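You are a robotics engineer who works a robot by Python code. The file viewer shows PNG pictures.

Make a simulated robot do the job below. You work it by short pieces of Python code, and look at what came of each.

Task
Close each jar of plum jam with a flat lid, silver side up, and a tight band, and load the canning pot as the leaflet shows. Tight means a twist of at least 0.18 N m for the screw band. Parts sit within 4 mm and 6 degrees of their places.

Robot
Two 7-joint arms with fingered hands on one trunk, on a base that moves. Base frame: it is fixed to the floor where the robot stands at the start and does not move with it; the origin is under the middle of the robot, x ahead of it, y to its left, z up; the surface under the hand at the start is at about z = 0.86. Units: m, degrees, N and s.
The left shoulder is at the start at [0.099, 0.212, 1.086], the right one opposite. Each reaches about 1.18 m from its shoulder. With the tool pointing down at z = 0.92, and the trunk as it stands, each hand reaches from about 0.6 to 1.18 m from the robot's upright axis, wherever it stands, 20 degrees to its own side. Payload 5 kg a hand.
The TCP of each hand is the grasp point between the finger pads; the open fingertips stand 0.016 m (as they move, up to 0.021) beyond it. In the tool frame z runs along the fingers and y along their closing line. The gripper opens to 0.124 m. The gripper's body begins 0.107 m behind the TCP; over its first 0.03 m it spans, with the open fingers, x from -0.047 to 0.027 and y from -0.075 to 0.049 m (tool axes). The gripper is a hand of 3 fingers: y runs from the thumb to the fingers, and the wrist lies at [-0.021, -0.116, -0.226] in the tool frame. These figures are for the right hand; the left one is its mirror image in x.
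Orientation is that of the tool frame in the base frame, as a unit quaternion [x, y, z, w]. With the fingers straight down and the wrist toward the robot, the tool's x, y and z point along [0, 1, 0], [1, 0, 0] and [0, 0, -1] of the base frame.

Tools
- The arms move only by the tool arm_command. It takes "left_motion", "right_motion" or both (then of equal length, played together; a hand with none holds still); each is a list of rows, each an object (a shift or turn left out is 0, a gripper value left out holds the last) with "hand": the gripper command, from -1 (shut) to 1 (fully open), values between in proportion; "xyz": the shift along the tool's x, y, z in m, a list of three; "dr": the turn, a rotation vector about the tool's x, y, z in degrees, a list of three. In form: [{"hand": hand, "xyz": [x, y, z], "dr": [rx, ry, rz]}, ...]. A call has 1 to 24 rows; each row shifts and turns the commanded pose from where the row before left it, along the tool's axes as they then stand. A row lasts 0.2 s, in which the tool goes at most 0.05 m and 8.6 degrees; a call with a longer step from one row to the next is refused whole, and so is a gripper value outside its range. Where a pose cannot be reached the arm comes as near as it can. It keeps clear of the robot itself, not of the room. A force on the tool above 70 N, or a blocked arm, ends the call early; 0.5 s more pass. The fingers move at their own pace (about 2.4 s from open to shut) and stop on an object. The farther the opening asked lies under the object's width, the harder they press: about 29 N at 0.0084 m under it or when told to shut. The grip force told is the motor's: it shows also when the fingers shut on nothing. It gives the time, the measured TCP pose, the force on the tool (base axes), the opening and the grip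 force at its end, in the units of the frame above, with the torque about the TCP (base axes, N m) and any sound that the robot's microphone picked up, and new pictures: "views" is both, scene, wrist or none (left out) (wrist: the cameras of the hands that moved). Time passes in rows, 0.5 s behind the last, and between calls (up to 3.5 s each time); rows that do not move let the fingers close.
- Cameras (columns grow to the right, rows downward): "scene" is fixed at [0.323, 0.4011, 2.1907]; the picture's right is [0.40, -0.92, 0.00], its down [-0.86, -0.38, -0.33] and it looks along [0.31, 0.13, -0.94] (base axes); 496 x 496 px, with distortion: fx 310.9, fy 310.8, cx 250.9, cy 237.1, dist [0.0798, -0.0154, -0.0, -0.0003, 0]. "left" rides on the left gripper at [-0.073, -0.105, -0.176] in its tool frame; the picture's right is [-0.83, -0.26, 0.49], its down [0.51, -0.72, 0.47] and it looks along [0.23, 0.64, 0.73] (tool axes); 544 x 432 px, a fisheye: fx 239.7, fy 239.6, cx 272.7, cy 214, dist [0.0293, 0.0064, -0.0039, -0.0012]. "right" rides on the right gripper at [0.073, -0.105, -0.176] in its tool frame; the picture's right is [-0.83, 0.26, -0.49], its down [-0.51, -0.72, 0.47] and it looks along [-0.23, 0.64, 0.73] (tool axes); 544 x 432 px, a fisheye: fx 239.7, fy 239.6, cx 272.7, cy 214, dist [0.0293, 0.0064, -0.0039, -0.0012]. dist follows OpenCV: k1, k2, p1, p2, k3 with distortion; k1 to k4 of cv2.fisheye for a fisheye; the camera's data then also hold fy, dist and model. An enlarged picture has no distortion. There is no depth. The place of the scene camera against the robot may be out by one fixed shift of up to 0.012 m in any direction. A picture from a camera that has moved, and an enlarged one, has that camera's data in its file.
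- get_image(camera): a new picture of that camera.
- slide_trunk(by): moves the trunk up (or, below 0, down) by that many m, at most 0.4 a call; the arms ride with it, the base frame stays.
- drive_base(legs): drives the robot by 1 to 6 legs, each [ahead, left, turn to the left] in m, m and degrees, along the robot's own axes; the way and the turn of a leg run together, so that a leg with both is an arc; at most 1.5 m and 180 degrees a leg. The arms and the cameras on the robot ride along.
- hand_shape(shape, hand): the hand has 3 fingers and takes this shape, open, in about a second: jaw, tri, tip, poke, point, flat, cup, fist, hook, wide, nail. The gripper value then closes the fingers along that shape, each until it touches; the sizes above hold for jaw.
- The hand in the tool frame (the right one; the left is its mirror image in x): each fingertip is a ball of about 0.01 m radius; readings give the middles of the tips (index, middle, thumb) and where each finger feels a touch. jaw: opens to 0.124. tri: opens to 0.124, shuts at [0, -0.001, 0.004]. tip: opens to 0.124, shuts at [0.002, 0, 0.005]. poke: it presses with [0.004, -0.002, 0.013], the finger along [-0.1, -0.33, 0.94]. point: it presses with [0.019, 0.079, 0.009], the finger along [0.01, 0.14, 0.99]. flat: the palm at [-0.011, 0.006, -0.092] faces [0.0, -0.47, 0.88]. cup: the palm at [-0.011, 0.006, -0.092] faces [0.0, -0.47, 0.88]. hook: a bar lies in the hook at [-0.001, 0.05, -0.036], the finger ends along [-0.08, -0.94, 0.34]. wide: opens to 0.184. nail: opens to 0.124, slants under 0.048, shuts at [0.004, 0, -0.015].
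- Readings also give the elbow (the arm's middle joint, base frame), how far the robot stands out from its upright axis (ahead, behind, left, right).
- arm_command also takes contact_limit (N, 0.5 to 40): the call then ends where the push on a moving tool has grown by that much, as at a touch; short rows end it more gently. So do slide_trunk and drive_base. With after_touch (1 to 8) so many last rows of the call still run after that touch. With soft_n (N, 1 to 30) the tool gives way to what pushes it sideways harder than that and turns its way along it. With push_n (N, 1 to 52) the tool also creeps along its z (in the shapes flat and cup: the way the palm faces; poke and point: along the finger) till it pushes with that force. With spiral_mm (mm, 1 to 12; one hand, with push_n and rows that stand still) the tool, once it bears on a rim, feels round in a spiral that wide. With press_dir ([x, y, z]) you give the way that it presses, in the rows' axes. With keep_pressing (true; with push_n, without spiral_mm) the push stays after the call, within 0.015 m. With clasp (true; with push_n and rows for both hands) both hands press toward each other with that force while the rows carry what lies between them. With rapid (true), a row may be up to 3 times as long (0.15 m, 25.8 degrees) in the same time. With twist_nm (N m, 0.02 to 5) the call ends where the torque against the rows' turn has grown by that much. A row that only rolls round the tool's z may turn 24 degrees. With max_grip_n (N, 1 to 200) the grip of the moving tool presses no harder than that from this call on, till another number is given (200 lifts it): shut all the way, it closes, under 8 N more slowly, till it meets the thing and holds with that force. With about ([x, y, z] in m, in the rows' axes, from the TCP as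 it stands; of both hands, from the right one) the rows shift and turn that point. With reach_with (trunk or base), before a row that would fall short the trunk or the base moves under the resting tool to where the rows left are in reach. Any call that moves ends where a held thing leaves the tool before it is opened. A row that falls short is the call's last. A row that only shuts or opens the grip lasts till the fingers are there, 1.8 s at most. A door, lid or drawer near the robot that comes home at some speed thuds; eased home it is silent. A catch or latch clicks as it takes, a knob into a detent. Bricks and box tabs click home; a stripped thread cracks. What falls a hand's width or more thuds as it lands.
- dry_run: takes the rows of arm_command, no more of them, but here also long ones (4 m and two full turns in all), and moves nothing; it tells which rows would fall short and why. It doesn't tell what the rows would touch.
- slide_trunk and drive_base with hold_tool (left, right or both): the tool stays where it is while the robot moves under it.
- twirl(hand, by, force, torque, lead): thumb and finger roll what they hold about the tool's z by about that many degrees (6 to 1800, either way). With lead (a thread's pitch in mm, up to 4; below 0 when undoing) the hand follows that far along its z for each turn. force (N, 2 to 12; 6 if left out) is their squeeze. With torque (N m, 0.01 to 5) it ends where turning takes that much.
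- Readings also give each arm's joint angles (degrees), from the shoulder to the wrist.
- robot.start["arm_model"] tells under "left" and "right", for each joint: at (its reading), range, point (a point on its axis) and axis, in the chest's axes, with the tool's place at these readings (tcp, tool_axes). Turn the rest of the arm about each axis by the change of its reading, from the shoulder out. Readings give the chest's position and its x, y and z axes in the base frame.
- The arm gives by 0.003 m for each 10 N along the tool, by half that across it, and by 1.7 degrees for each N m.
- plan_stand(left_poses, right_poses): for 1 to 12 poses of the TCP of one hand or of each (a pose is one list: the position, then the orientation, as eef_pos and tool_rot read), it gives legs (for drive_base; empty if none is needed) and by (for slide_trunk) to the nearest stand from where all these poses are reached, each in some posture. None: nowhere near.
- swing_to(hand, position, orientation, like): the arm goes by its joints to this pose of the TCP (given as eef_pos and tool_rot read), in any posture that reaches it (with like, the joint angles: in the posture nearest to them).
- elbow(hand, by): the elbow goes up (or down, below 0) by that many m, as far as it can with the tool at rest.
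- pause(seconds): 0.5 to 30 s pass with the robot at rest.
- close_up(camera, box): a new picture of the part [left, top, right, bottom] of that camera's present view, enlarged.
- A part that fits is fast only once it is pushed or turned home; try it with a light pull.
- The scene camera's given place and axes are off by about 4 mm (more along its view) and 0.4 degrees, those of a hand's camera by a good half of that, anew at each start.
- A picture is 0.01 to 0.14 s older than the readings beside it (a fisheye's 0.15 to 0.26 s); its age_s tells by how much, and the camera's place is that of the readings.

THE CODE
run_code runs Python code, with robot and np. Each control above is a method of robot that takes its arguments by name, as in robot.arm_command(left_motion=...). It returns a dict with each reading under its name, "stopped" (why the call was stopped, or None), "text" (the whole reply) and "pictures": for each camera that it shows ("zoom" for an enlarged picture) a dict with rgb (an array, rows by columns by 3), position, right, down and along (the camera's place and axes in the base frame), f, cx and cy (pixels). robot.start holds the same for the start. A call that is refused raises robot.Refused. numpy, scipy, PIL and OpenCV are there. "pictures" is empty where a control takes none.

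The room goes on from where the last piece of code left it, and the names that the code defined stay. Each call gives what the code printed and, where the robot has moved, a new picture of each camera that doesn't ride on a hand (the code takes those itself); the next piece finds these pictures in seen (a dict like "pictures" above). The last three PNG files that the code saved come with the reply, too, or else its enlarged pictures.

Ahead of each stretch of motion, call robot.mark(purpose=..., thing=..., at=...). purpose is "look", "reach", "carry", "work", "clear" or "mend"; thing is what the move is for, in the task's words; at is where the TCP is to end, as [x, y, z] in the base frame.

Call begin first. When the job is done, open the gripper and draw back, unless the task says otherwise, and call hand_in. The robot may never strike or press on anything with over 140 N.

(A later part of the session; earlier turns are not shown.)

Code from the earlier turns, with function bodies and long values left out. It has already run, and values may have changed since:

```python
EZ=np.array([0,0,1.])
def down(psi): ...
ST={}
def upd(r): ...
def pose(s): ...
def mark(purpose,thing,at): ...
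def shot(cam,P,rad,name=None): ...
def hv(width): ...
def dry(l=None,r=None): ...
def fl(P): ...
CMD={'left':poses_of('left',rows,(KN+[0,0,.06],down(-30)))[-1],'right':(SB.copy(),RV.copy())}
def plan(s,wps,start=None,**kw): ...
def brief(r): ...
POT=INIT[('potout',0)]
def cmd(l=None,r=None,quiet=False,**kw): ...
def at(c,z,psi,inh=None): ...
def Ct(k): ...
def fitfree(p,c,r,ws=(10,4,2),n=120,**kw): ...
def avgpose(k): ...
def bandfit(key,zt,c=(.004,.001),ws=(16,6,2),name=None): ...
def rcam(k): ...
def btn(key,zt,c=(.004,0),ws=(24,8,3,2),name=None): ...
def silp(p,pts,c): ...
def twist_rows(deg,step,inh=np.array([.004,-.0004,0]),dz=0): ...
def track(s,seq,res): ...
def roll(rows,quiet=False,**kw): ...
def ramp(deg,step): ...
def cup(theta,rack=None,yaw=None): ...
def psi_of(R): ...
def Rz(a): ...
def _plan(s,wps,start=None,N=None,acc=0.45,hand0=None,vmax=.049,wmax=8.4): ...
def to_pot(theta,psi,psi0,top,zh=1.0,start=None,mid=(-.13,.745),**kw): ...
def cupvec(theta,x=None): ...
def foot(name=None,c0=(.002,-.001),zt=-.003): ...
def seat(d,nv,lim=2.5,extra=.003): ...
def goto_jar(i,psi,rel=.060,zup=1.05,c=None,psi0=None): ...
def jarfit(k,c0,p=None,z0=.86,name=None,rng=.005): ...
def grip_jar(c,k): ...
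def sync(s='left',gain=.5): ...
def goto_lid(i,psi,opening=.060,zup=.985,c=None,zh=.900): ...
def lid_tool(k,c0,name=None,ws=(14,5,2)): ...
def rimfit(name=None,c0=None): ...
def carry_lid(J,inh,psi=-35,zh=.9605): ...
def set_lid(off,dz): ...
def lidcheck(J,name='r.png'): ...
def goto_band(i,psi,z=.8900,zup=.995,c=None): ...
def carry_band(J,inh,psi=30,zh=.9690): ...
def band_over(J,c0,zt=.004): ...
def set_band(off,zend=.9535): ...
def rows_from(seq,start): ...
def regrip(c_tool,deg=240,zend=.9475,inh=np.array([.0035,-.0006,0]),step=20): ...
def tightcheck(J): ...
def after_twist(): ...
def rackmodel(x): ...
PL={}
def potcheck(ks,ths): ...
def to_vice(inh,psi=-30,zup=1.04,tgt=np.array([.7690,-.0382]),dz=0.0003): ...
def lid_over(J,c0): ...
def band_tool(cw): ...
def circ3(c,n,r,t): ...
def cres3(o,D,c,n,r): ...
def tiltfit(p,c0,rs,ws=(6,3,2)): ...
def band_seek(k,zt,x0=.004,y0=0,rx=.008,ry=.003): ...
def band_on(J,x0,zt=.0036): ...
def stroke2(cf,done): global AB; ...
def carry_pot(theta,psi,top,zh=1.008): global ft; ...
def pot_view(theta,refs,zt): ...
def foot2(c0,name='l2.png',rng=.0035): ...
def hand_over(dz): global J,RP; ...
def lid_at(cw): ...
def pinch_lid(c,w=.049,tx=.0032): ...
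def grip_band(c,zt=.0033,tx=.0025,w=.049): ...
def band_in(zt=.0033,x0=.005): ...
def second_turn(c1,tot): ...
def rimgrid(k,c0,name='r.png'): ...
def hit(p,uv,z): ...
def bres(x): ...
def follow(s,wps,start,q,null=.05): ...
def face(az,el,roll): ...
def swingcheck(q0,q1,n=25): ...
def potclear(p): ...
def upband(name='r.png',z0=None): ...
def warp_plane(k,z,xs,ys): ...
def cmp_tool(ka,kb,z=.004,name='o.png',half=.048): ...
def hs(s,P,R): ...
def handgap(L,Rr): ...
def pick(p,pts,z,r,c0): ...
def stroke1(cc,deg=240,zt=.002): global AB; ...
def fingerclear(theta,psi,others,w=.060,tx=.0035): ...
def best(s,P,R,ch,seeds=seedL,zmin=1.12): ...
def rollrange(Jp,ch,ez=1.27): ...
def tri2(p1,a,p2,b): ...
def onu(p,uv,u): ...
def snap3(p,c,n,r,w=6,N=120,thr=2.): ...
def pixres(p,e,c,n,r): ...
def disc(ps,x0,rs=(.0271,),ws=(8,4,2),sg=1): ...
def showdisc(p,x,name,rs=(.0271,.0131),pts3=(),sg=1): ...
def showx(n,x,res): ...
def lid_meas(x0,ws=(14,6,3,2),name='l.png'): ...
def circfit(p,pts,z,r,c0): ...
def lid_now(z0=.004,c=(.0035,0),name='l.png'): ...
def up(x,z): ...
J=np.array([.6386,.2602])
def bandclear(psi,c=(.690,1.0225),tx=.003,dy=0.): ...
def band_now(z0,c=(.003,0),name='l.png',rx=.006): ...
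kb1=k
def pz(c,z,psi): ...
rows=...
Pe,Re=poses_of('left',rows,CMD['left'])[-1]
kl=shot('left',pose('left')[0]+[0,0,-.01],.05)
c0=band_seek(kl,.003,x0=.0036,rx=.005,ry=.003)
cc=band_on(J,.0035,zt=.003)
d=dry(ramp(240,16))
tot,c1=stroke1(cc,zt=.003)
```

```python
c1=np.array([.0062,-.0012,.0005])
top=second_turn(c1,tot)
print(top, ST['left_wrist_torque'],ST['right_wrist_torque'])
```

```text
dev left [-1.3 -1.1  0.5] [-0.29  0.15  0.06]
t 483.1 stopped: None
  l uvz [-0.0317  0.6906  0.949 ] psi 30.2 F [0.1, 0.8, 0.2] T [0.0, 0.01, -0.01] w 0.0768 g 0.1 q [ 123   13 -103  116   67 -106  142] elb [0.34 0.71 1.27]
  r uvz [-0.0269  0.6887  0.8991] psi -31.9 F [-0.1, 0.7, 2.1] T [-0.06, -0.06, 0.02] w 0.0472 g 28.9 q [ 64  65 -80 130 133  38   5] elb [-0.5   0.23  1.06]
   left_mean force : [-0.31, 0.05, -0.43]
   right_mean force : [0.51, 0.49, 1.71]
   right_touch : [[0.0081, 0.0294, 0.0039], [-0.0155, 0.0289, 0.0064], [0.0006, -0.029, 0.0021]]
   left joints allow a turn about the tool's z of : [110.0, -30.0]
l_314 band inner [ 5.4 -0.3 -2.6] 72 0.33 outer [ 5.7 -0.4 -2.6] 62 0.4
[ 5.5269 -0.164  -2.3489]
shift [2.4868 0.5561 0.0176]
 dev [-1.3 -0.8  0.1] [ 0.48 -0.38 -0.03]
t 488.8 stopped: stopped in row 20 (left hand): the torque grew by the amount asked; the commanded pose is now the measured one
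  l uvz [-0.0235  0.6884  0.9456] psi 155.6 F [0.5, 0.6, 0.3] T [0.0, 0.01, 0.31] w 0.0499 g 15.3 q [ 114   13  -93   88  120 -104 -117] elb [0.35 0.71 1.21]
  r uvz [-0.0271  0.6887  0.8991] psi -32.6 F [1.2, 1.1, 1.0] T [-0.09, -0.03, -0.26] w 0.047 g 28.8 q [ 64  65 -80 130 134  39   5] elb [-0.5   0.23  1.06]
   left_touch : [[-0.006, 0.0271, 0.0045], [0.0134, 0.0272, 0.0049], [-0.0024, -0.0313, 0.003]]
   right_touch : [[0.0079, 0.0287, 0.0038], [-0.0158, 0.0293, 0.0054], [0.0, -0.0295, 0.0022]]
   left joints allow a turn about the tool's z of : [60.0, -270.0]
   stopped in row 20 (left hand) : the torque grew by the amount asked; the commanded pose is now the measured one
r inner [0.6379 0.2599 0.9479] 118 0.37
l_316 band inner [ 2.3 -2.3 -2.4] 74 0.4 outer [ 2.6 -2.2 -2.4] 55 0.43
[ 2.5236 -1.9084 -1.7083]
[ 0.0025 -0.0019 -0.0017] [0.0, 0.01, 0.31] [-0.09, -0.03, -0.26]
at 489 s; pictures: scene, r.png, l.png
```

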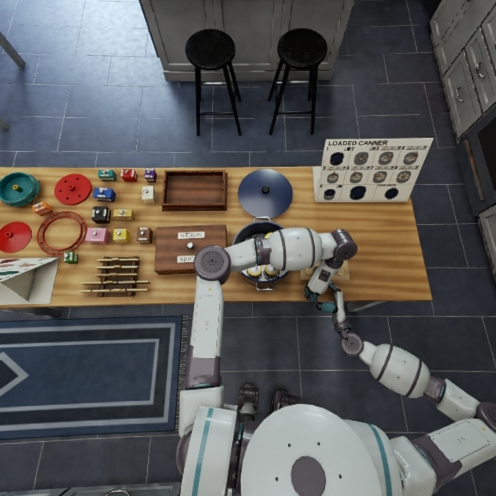

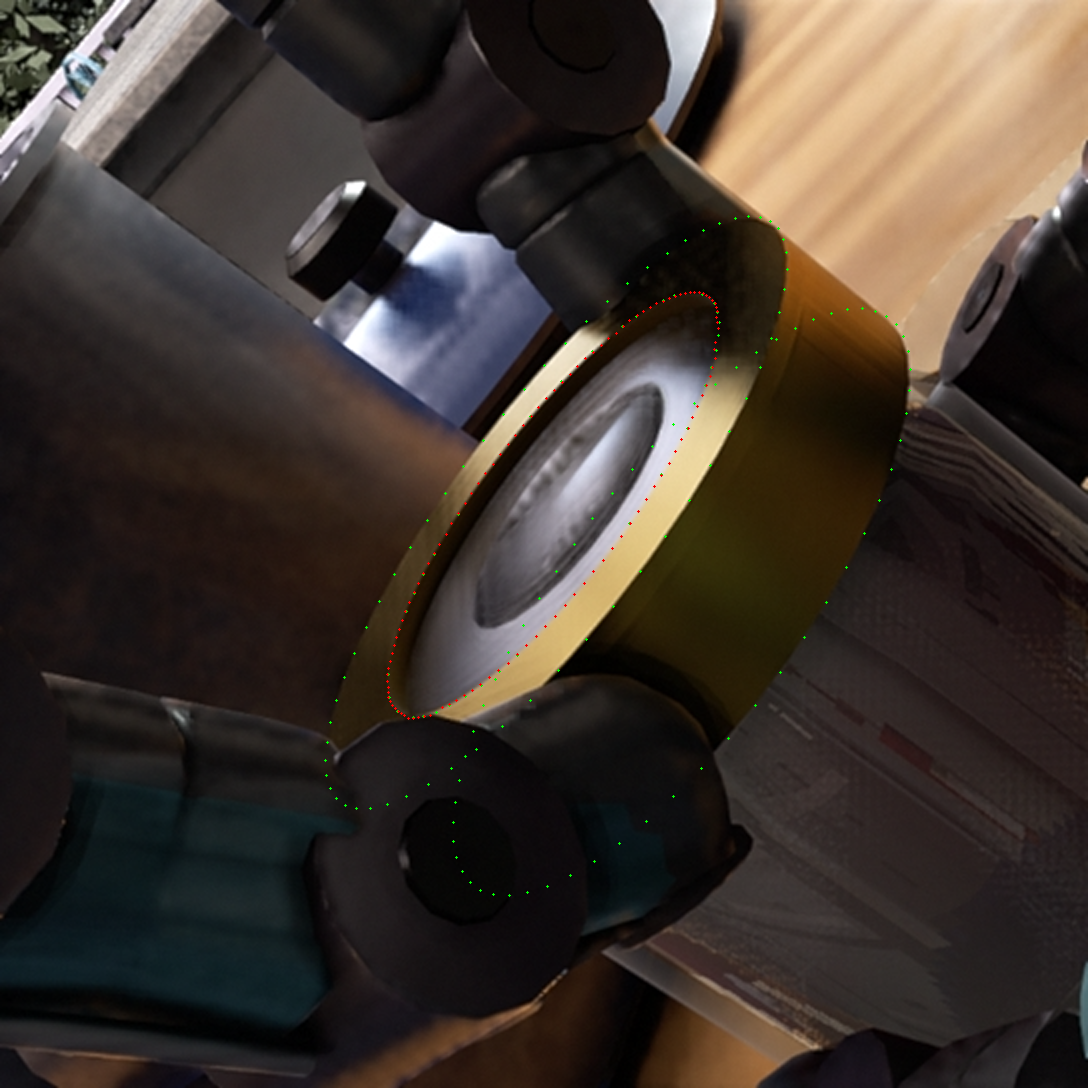

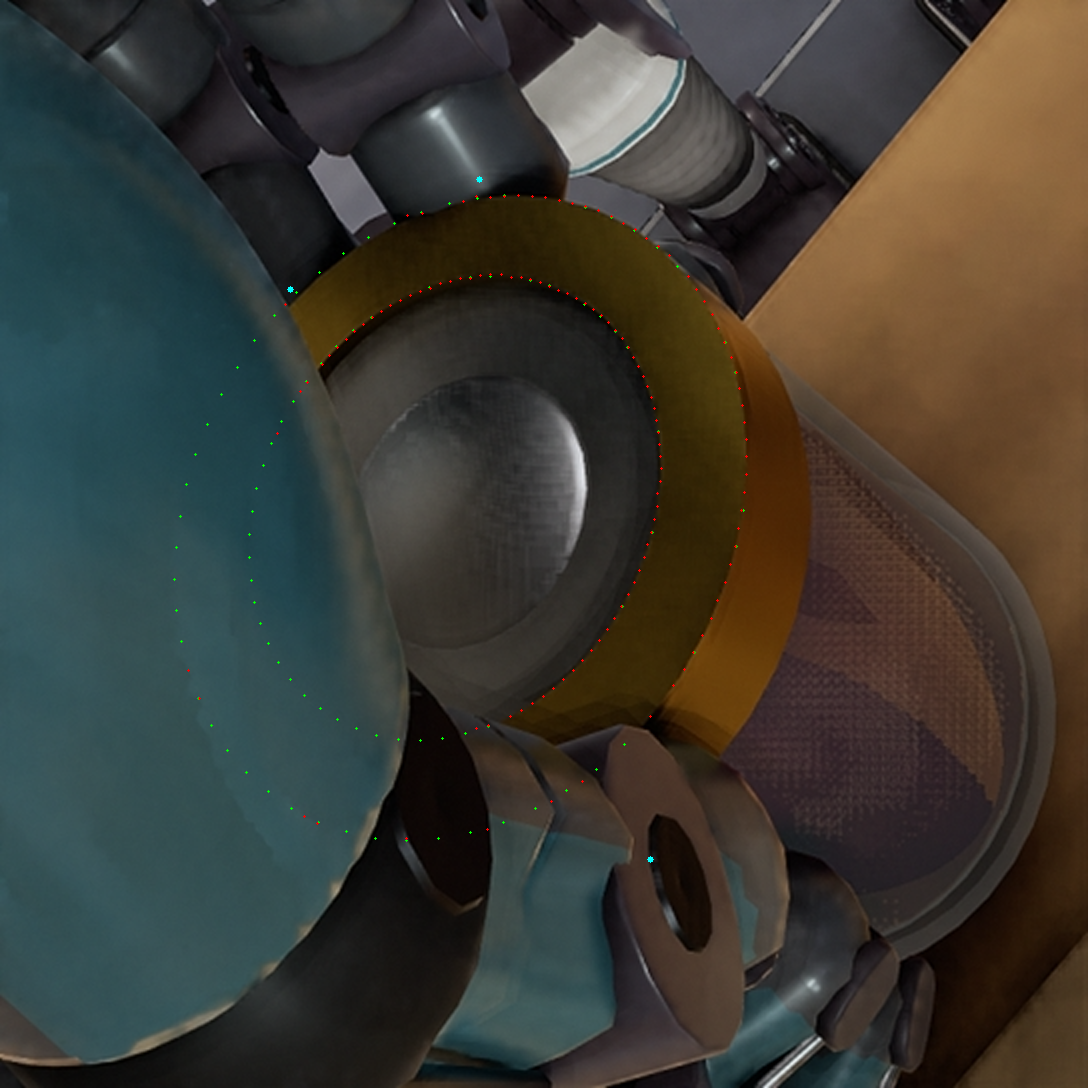

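```python
c=cup(30); nb={t:cup(t)+PL[t] for t in (90,330)}
print(c,nb,[np.linalg.norm(nb[t]-c) for t in nb],np.linalg.norm(c-POT))
for psi in range(-75,-44,3):
    R=down(psi); y=R[:2,1]; x=R[:2,0]
    out=[]
    for d in (0,.002,.004):
        h=np.sqrt((.0305+.009)**2-d**2)
        B=[c+x*d+y*h,c+x*d-y*h]
        out.append([round(1000*min(np.linalg.norm(b-nb[t])-.0305-.01 for t in nb),1) for b in B])
    print(psi,out)
print(ST['left_fingertips'],ST['left_gripper_opening'] if 'left_gripper_opening' in ST else ST.keys())
print(robot.start['text'][:3000])
```

```text
[0.7196 0.5503] {90: array([0.6505, 0.5584]), 330: array([0.7469, 0.484 ])} [np.float64(0.06953869361738688), np.float64(0.0716390616836034)] 0.07111415068236206
-75 [[np.float64(-4.8), np.float64(8.9)], [np.float64(-3.5), np.float64(10.9)], [np.float64(-2.1), np.float64(12.9)]]
-72 [[np.float64(-3.5), np.float64(6.9)], [np.float64(-2.1), np.float64(8.9)], [np.float64(-0.6), np.float64(10.8)]]
-69 [[np.float64(-2.0), np.float64(5.0)], [np.float64(-0.5), np.float64(6.9)], [np.float64(1.1), np.float64(8.8)]]
-66 [[np.float64(-0.5), np.float64(3.0)], [np.float64(1.1), np.float64(4.9)], [np.float64(2.8), np.float64(6.8)]]
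-63 [[np.float64(1.2), np.float64(1.2)], [np.float64(2.9), np.float64(3.0)], [np.float64(4.7), np.float64(4.8)]]
-60 [[np.float64(3.0), np.float64(-0.6)], [np.float64(4.7), np.float64(1.1)], [np.float64(6.6), np.float64(2.9)]]
-57 [[np.float64(4.8), np.float64(-2.3)], [np.float64(6.6), np.float64(-0.7)], [np.float64(8.5), np.float64(1.1)]]
-54 [[np.float64(6.7), np.float64(-3.9)], [np.float64(8.6), np.float64(-2.4)], [np.float64(10.5), np.float64(-0.7)]]
-51 [[np.float64(8.6), np.float64(-5.4)], [np.float64(10.6), np.float64(-4.0)], [np.float64(12.5), np.float64(-2.4)]]
-48 [[np.float64(10.6), np.float64(-6.7)], [np.float64(12.6), np.float64(-5.4)], [np.float64(14.6), np.float64(-4.0)]]
-45 [[np.float64(12.7), np.float64(-7.9)], [np.float64(14.6), np.float64(-6.7)], [np.float64(16.6), np.float64(-5.5)]]
[[-0.0082, 0.033, 0.0049], [0.0164, 0.0337, 0.0057], [-0.0034, -0.0383, 0.0044]] dict_keys(['stopped', 'clock', 'left_eef_pos', 'left_tool_rot', 'left_wrist_force', 'left_wrist_torque', 'left_gripper_width', 'left_gripper_force', 'left_shape', 'left_fingertips', 'left_joint angles', 'left_elbow', 'right_eef_pos', 'right_tool_rot', 'right_wrist_force', 'right_wrist_torque', 'right_gripper_width', 'right_gripper_force', 'right_shape', 'right_fingertips', 'right_joint angles', 'right_elbow', 'trunk travel left (down, up)', 'robot x, y, heading', 'stands out', 'chest position', 'chest axes', 'arm_model', 'left_touch', "left joints allow a turn about the tool's z of", 'taken', 'left_mean force', 'right_mean force', 'stopped in row 14 (left hand)', "right joints allow a turn about the tool's z of", 'right_touch', 'stopped in row 4 (left hand)', 'stopped in row 7 (left hand)', 'stopped in row 22 (left hand)', 'stopped in row 3 (left hand)', 'stopped in row 5 (left hand)', 'stopped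 in row 10 (left hand)', 'stopped in row 6 (left hand)', 'stopped in row 18 (left hand)', 'stopped in row 20 (left hand)', 'stopped in row 11 (left hand)', 'stopped in row 19 (left hand)', 'stopped in row 8 (left hand)', 'stopped in row 6 (right hand)', 'stopped in row 9 (left hand)'])
clock: 0.0
left_eef_pos: [0.4907, 0.5132, 1.1172]
left_tool_rot: [0.708, 0.706, 0.0, -0.001]
left_wrist_force: [-0.6, 1.1, 0.2]
left_wrist_torque: [-0.01, 0.01, 0.0]
left_gripper_width: 0.1236
left_gripper_force: 0.1
left_shape: jaw
left_fingertips: [[-0.0088, 0.0707, 0.0038], [0.0168, 0.0709, 0.0053], [-0.0001, -0.0722, 0.0017]]
left_joint angles: [31.8, 78.3, 52.7, 124.0, 88.7, -103.8, 25.3]
left_elbow: [0.1139, 0.6855, 1.0165]
right_eef_pos: [0.6765, 0.015, 1.2112]
right_tool_rot: [0.708, 0.707, 0.0, 0.001]
right_wrist_force: [-0.3, -0.4, 0.3]
right_wrist_torque: [-0.01, -0.02, 0.01]
right_gripper_width: 0.1238
right_gripper_force: 0.0
right_shape: jaw
right_fingertips: [[0.009, 0.0712, 0.0038], [-0.016, 0.0724, 0.0045], [-0.0005, -0.0719, 0.0024]]
right_joint angles: [137.9, 23.7, -58.0, 105.3, 71.4, -115.2, 70.9]
right_elbow: [0.5357, -0.3782, 1.1955]
trunk travel left (down, up): [-0.275, 0.288]
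robot x, y, heading: [0.0004, 0.0018, 0.1]
stands out: [0.772, 0.297, 0.768, 0.464]
chest position: [0.0822, -0.0009, 1.0978]
chest axes: [[0.8074, 0.0, -0.59], [0.0, 1.0, 0.0], [0.59, 0.0, 0.8074]]
at 489 s; pictures: none, as the robot has not moved
```

```python
t=after_twist(); P0,R0=CMD['left']; Jb=P0+R0@top; print(t,Jb)
Pn,Rn=at(Jb,.977,-180,inh=np.array([-.003,0,0]))
rows=[{'hand':hv(.074)}]+plan('left',[(Pn,Rn)],acc=.8)
print(len(rows)); mark('reach','jar of plum jam (new grip for the last cup)',Pn)
r=cmd(rows)
r=upd(robot.hand_shape(shape='tip',hand='left')); brief(r); print(ST['left_fingertips'],ST['left_shape'])
kl=shot('left',pose('left')[0]+[0,0,-.01],.10,'l.png'); kr=shot('right',[*J,.975],.09,'r.png')
```

```text
0.28500000000000003 [0.639  0.2594 0.9474]
5
 dev left [0.3 0.1 1. ] [-0.07  0.32  0.2 ]
t 491.3 stopped: None
  l uvz [-0.0292  0.6892  0.978 ] psi -179.8 F [-0.5, -0.2, -0.1] T [0.05, 0.0, 0.02] w 0.0739 g 0.0 q [115  17 -91  90 124 -94 -97] elb [0.38 0.71 1.22]
  r uvz [-0.0272  0.6891  0.8992] psi -32.2 F [0.2, 1.3, 1.8] T [-0.05, 0.05, 0.0] w 0.047 g 29.0 q [ 64  65 -80 130 134  38   5] elb [-0.51  0.23  1.06]
   right_touch : [[0.0076, 0.0285, 0.0035], [-0.016, 0.0295, 0.0061], [-0.0011, -0.0286, 0.002]]
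   left joints allow a turn about the tool's z of : [90.0, -240.0]
t 492.2 stopped: None
  l uvz [-0.0287  0.6887  0.9772] psi -179.9 F [0.0, -0.1, -0.2] T [-0.01, 0.0, 0.03] w 0.1187 g 0.1 q [115  18 -91  90 124 -93 -97] elb [0.38 0.71 1.22]
  r uvz [-0.027   0.689   0.8991] psi -32.2 F [0.5, 0.7, 1.6] T [-0.05, 0.03, 0.0] w 0.047 g 29.1 q [ 64  65 -80 130 134  38   5] elb [-0.51  0.23  1.06]
   right_touch : [[0.008, 0.0288, 0.0045], [-0.0157, 0.0288, 0.0052], [-0.0012, -0.0289, 0.0023]]
[[0.0003, 0.0708, 0.0019], [0.0129, -0.0044, -0.0548], [0.0003, -0.0714, 0.0019]] tip
at 492 s; pictures: scene, l.png, r.png
```

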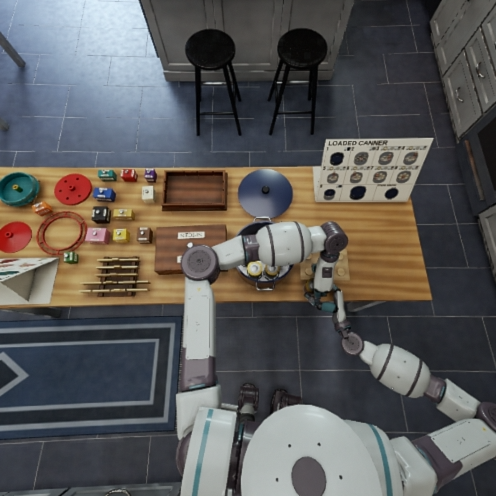

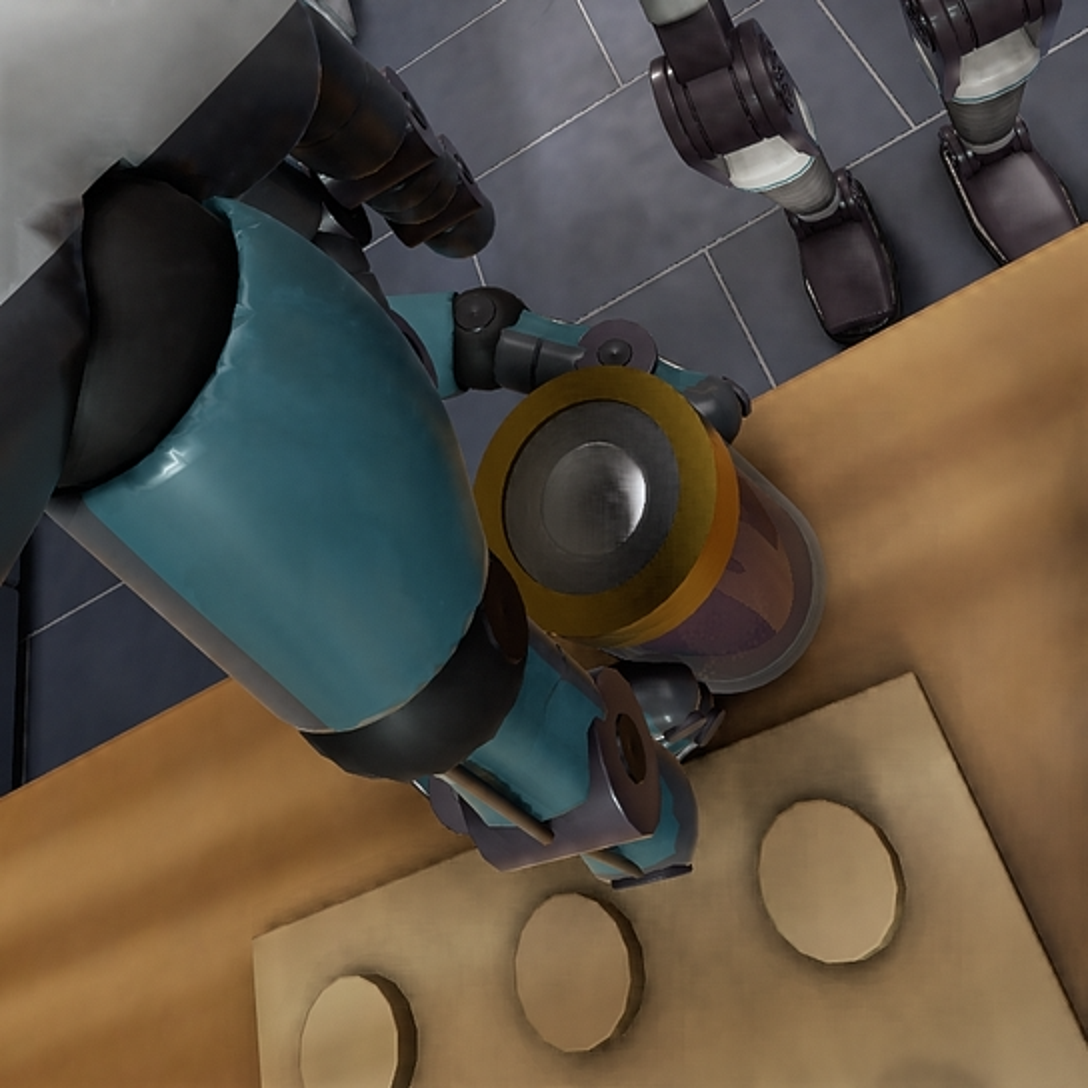

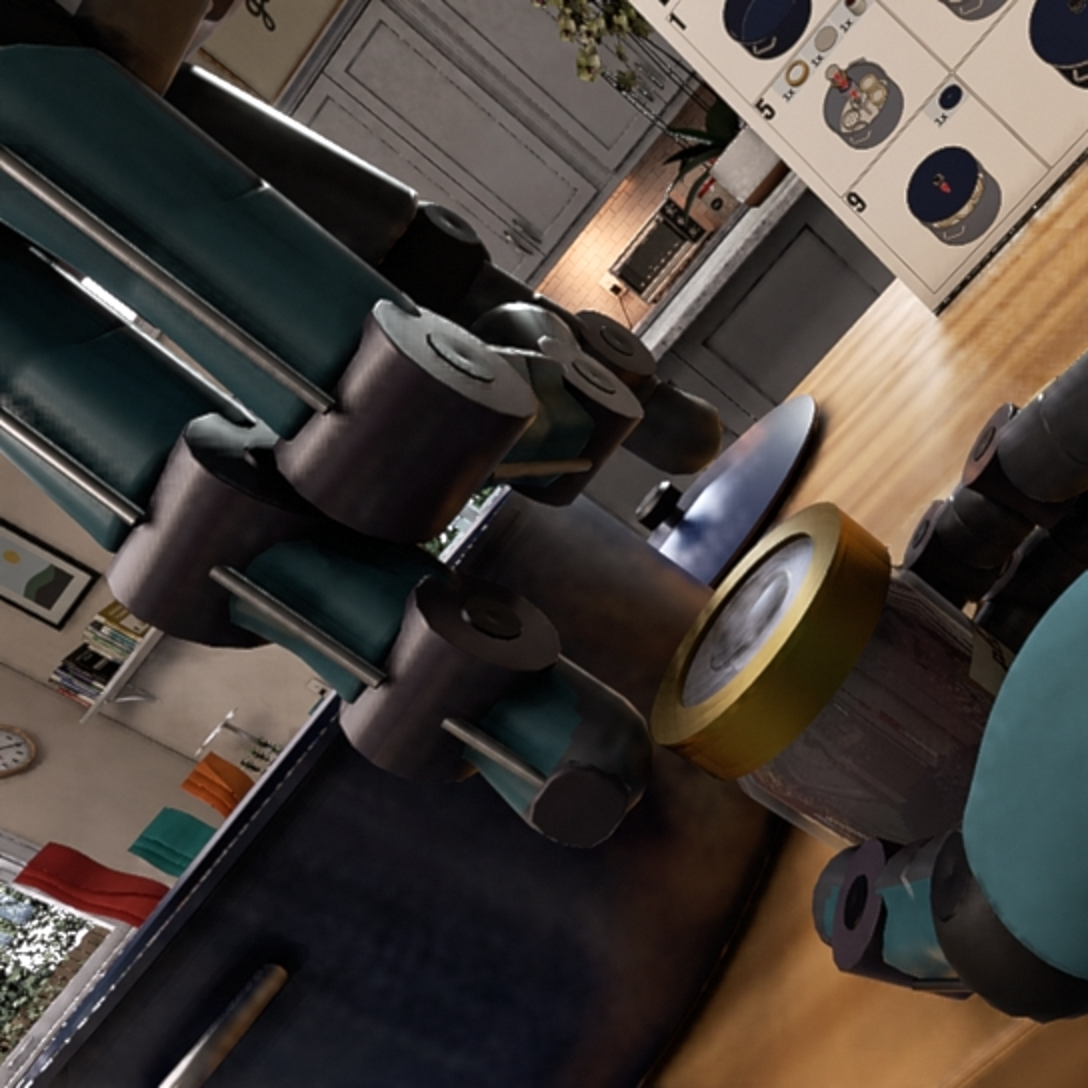

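```python
kl=shot('left',[*J,.948],.045); P,R=avgpose(kl); zt=P[2]-.9478
c0=band_seek(kl,zt,x0=-.003,rx=.005,ry=.004); cc,c2=bandfit(kl,zt,c=c0,ws=(6,3,2),name='l.png'); cf,e,rms=fitfree(Ct(kl),cc,.022,ws=(3,2)); print(cf*1000)
sh=(cf+cc)/2-np.array([-.0012,-.0005,-.0015]); print(sh*1000)
assert np.abs(sh[:2]).max()<.006
P0,R0=CMD['left']; mark('reach','jar of plum jam',P0+R0@sh)
rows=[{'xyz':fl(sh*f),'hand':hv(.071)} for f in (.15,.25,.27,.22,.11)]+[{}]
r=cmd(rows)
print(ST['left_fingertips'])
kl=shot('left',pose('left')[0]+[0,0,-.01],.05); P,R=avgpose(kl); zt=P[2]-.9478
c0=band_seek(kl,zt,x0=-.001,rx=.005,ry=.004); cc,c2=bandfit(kl,zt,c=c0,ws=(6,3,2),name='l.png'); cf,e,rms=fitfree(Ct(kl),cc,.022,ws=(3,2)); print(cf*1000)
kr=shot('right',[*J,.95],.06,'r.png')
```

```text
l_319 band inner [-2.  -0.9 29.4] 120 0.22 outer [-1.8 -0.9 29.4] 98 0.56
[-2.069  -1.0713 29.1526]
[-0.8246 -0.5082 30.7816]
 dev left [ 1.7 -0.6 -0.7] [-0.16 -0.03  0.1 ]
t 493.9 stopped: None
  l uvz [-0.027   0.689   0.9455] psi -179.9 F [-0.4, -0.6, 0.4] T [0.0, -0.03, -0.02] w 0.069 g 0.1 q [113  17 -92  89 122 -92 -98] elb [0.38 0.71 1.2 ]
  r uvz [-0.027   0.689   0.8992] psi -32.2 F [0.2, 1.3, 1.6] T [-0.05, 0.03, 0.0] w 0.047 g 29.1 q [ 64  65 -80 130 134  38   5] elb [-0.51  0.23  1.06]
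   right_touch : [[0.0079, 0.0285, 0.0037], [-0.0163, 0.0285, 0.0062], [-0.0014, -0.029, 0.0024]]
   left joints allow a turn about the tool's z of : [90.0, -240.0]
[[-0.0002, 0.0448, 0.0056], [0.0126, -0.0042, -0.0569], [0.0002, -0.0457, 0.0037]]
l_320 band inner [-2.1 -1.  -2.3] 93 0.32 outer [-1.9 -1.  -2.3] 73 0.47
[-2.046  -0.939  -2.0904]
at 494 s; pictures: scene, l.png, r.png
```

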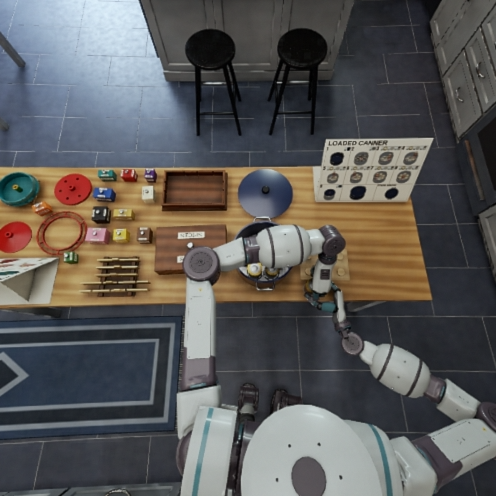

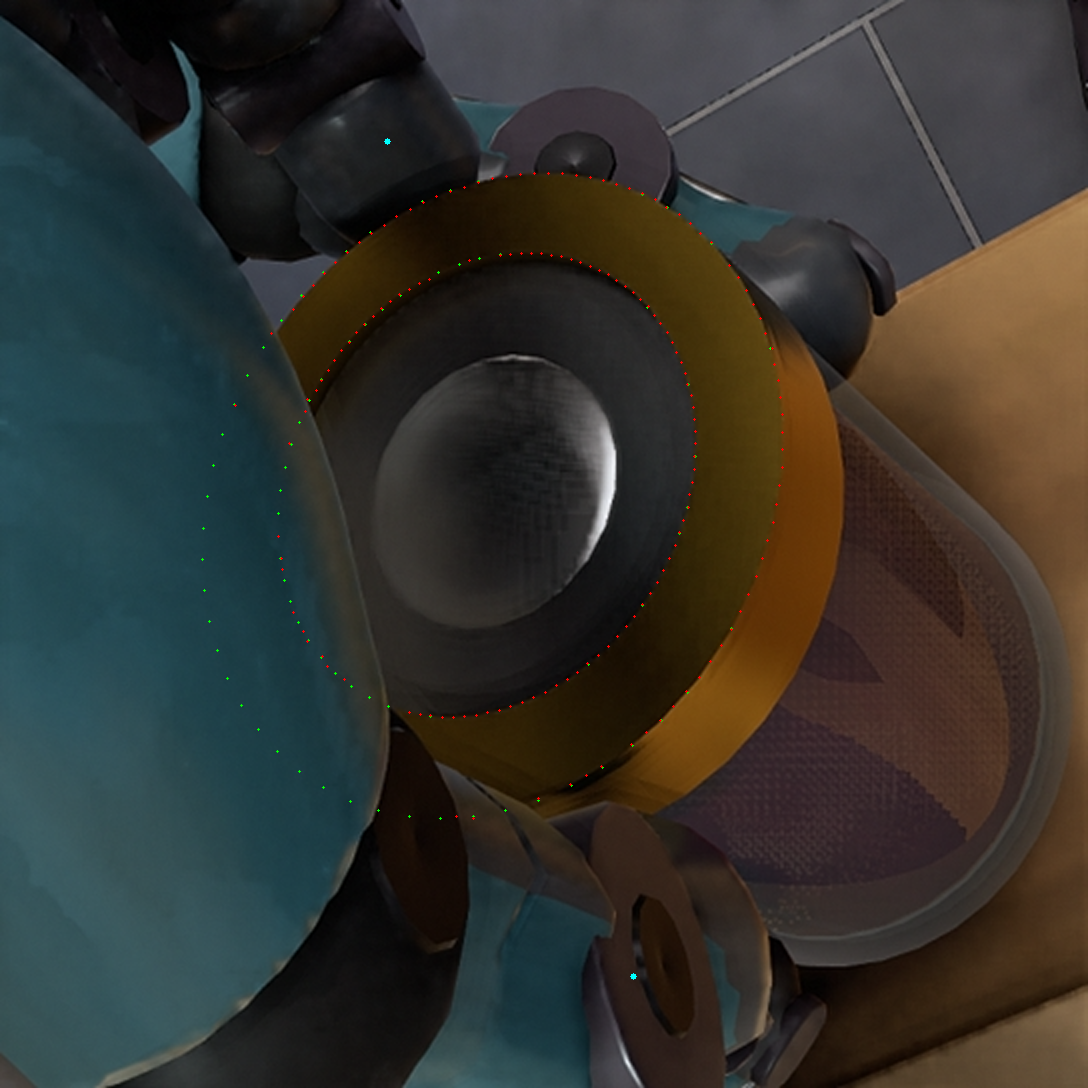

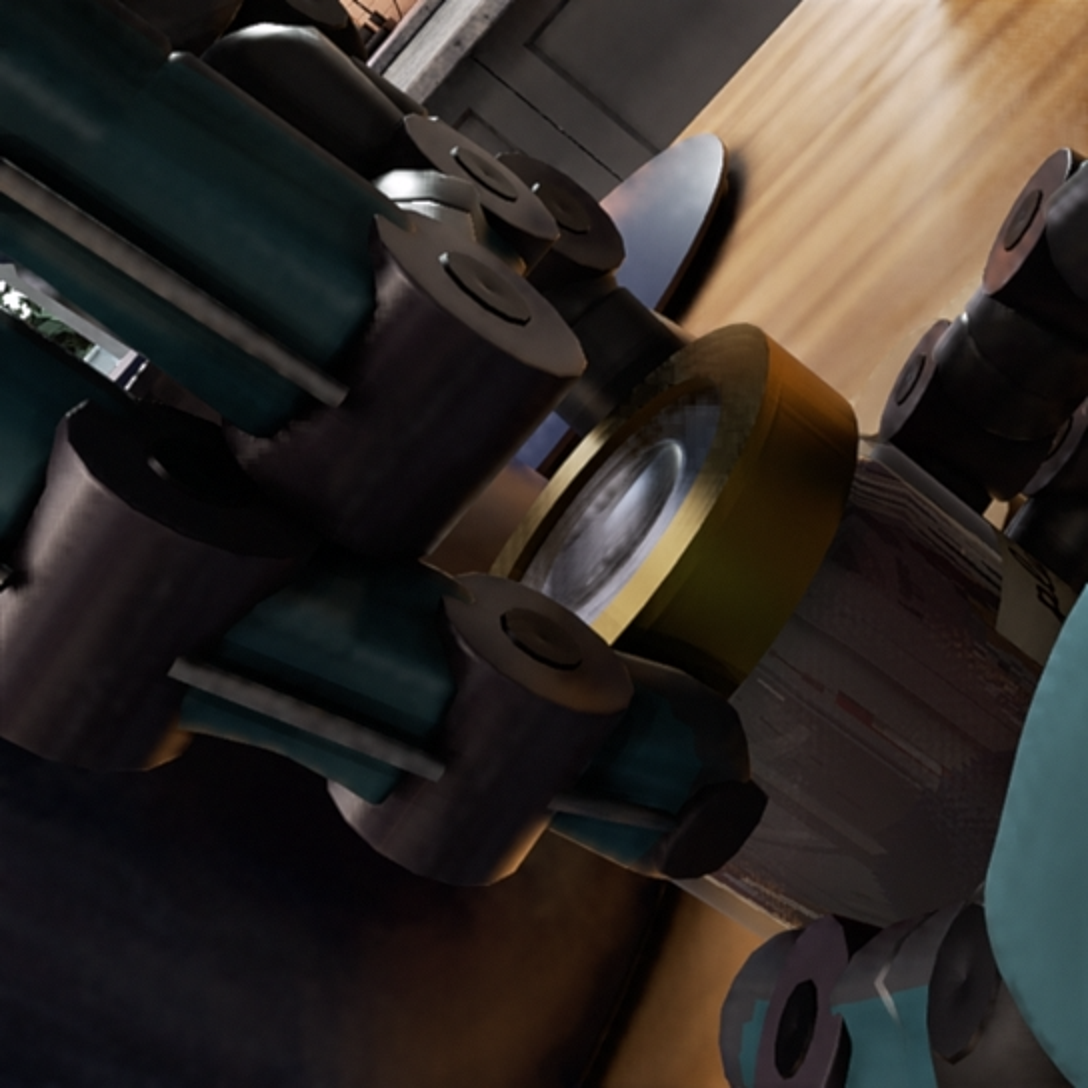

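```python
mark('reach','jar of plum jam',CMD['left'][0])
r=cmd([{'xyz':[-.001,-.0004,0],'hand':hv(.054)},{'hand':hv(.054)},{}])
print(ST['left_fingertips'])
kl=shot('left',pose('left')[0]+[0,0,-.01],.05); P,R=avgpose(kl); zt=P[2]-.9478
cc,c2=bandfit(kl,zt,c=(-.001,-.0007),ws=(12,4,2),name='l.png'); cf,e,rms=fitfree(Ct(kl),cc,.022,ws=(3,2)); print(cf*1000); kj0=kl
```

```text
dev left [ 1.2  0.7 -0. ] [-0.22 -0.13  0.1 ]
t 495.0 stopped: None
  l uvz [-0.0265  0.6907  0.9462] psi -179.9 F [0.1, -0.3, 0.4] T [-0.03, 0.02, 0.02] w 0.0545 g 12.1 q [113  18 -92  89 122 -92 -99] elb [0.38 0.71 1.2 ]
  r uvz [-0.027   0.689   0.8991] psi -32.2 F [1.0, 1.9, 0.5] T [-0.03, 0.04, -0.04] w 0.047 g 28.8 q [ 64  65 -80 130 134  38   5] elb [-0.51  0.23  1.06]
   left_mean force : [-0.44, -0.21, 0.05]
   left_touch : [[-0.0012, 0.0314, 0.0056], None, [-0.0001, -0.0284, 0.0029]]
   right_mean force : [0.96, 0.99, 0.77]
   right_touch : [[0.0081, 0.0292, 0.0034], [-0.0164, 0.0299, 0.0058], [-0.0004, -0.0292, 0.0017]]
   left joints allow a turn about the tool's z of : [90.0, -240.0]
[[-0.0001, 0.037, 0.005], [0.0129, -0.0045, -0.0609], [0.0002, -0.0376, 0.0029]]
l_322 band inner [-1.  -0.2 -2.2] 84 0.27 outer [-0.8 -0.2 -2.2] 65 0.42
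[-0.9517 -0.0886 -1.9236]
at 495 s; pictures: scene, l.png
```

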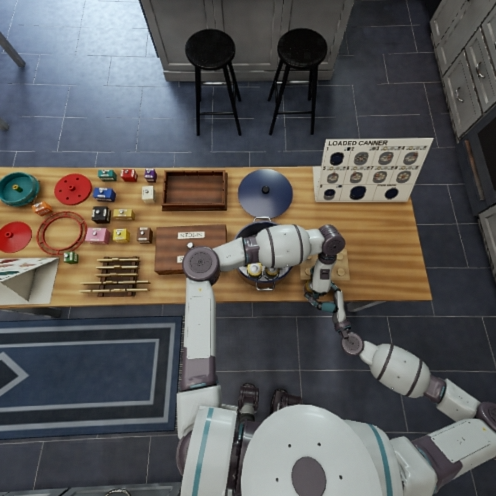

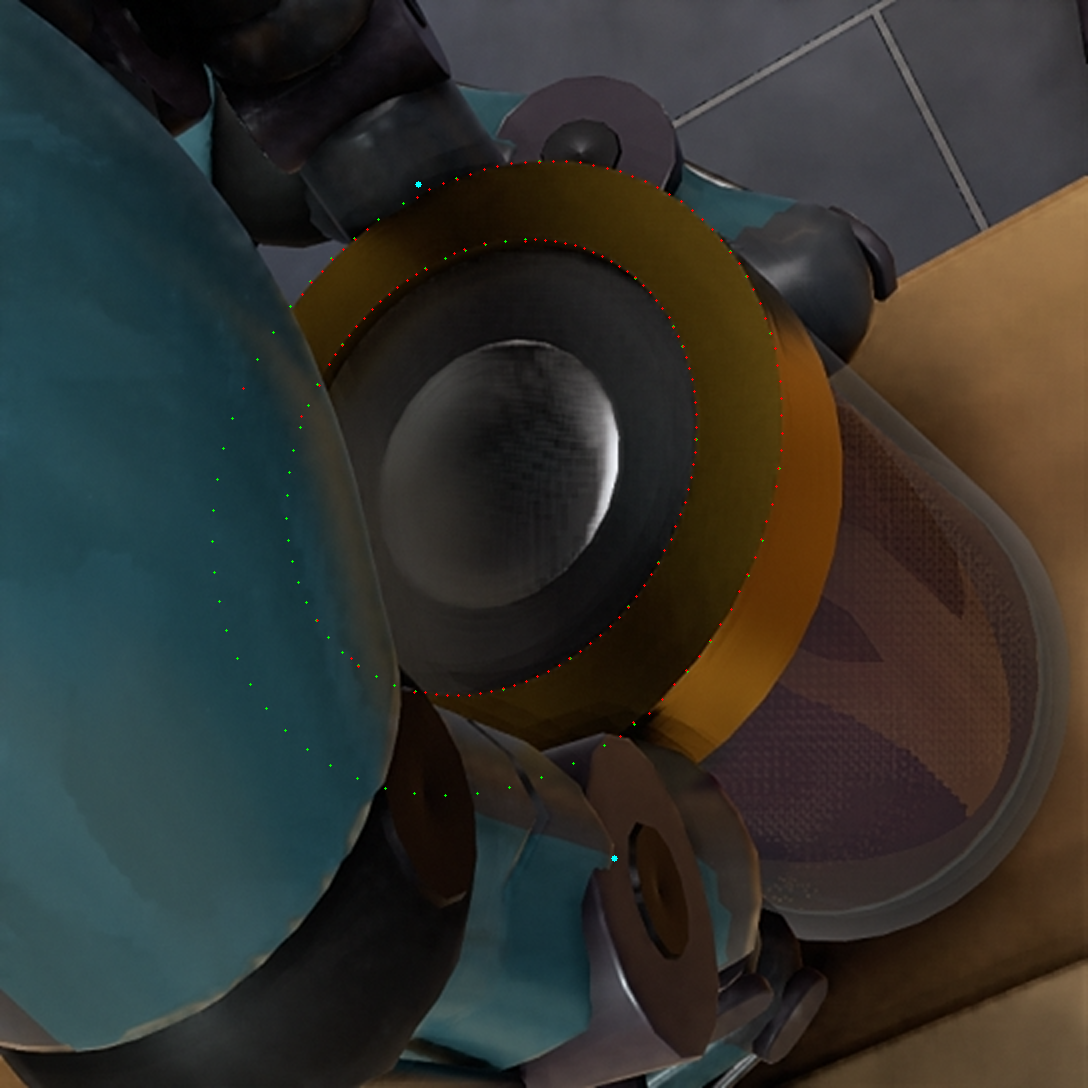

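```python
sync('left',.4); P0,R0=CMD['left']
mark('carry','jar of plum jam',P0+[0,0,.02])
up=R0.T@EZ
L=[{'hand':hv(.0505)},{},{},{'xyz':fl(up*.004)},{'xyz':fl(up*.009)},{'xyz':fl(up*.007)}]
Rr=[{},{'hand':hv(.09)},{},{},{},{}]
r=cmd(L,Rr)
print(ST['left_fingertips'])
kl=shot('left',pose('left')[0]+[0,0,-.01],.05)
cc,c2=bandfit(kl,-.002,c=(-.001,-.0003),ws=(12,4,2),name='l.png'); cf,e,rms=fitfree(Ct(kl),cc,.022,ws=(3,2)); print(cf*1000); kj1=kl; tiltfit(Ct(kl),cf,(.022,.0305))
cmp_tool(kj0,kj1,z=-.002,half=.06)
kr=shot('right',[*J,.93],.075,'r.png')
```

```text
dev left [-0.  -0.6  0.1] [-0.13 -0.08  0.06]
 dev right [-0.2  0.2 -0.1] [ 0.16  0.15 -0.1 ]
t 497.9 stopped: None
  l uvz [-0.0272  0.6897  0.9663] psi -179.9 F [-0.7, -0.2, -3.0] T [-0.03, -0.01, 0.0] w 0.054 g 11.5 q [114  18 -91  90 123 -93 -98] elb [0.38 0.71 1.21]
  r uvz [-0.0273  0.6889  0.899 ] psi -32.3 F [-0.4, -0.3, 0.1] T [0.01, 0.03, 0.0] w 0.0903 g 0.1 q [ 64  65 -80 130 133  38   5] elb [-0.5   0.23  1.06]
   left_touch : [[-0.0016, 0.0301, 0.0044], None, [0.0009, -0.0294, 0.0029]]
   left joints allow a turn about the tool's z of : [90.0, -240.0]
   right joints allow a turn about the tool's z of : [20.0, -310.0]
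[[-0.0001, 0.037, 0.005], [0.0137, -0.0024, -0.0723], [-0.0003, -0.0382, 0.0036]]
l_323 band inner [-1.2 -0.8 -2. ] 87 0.35 outer [-0.9 -0.8 -2. ] 65 0.43
[-1.0677 -0.5412 -1.6007]
centre [-0.7 -0.  -0.7] tilt [0.3 0.4] rms 0.113 162
at 498 s; pictures: scene, l.png, o.png, r.png
```

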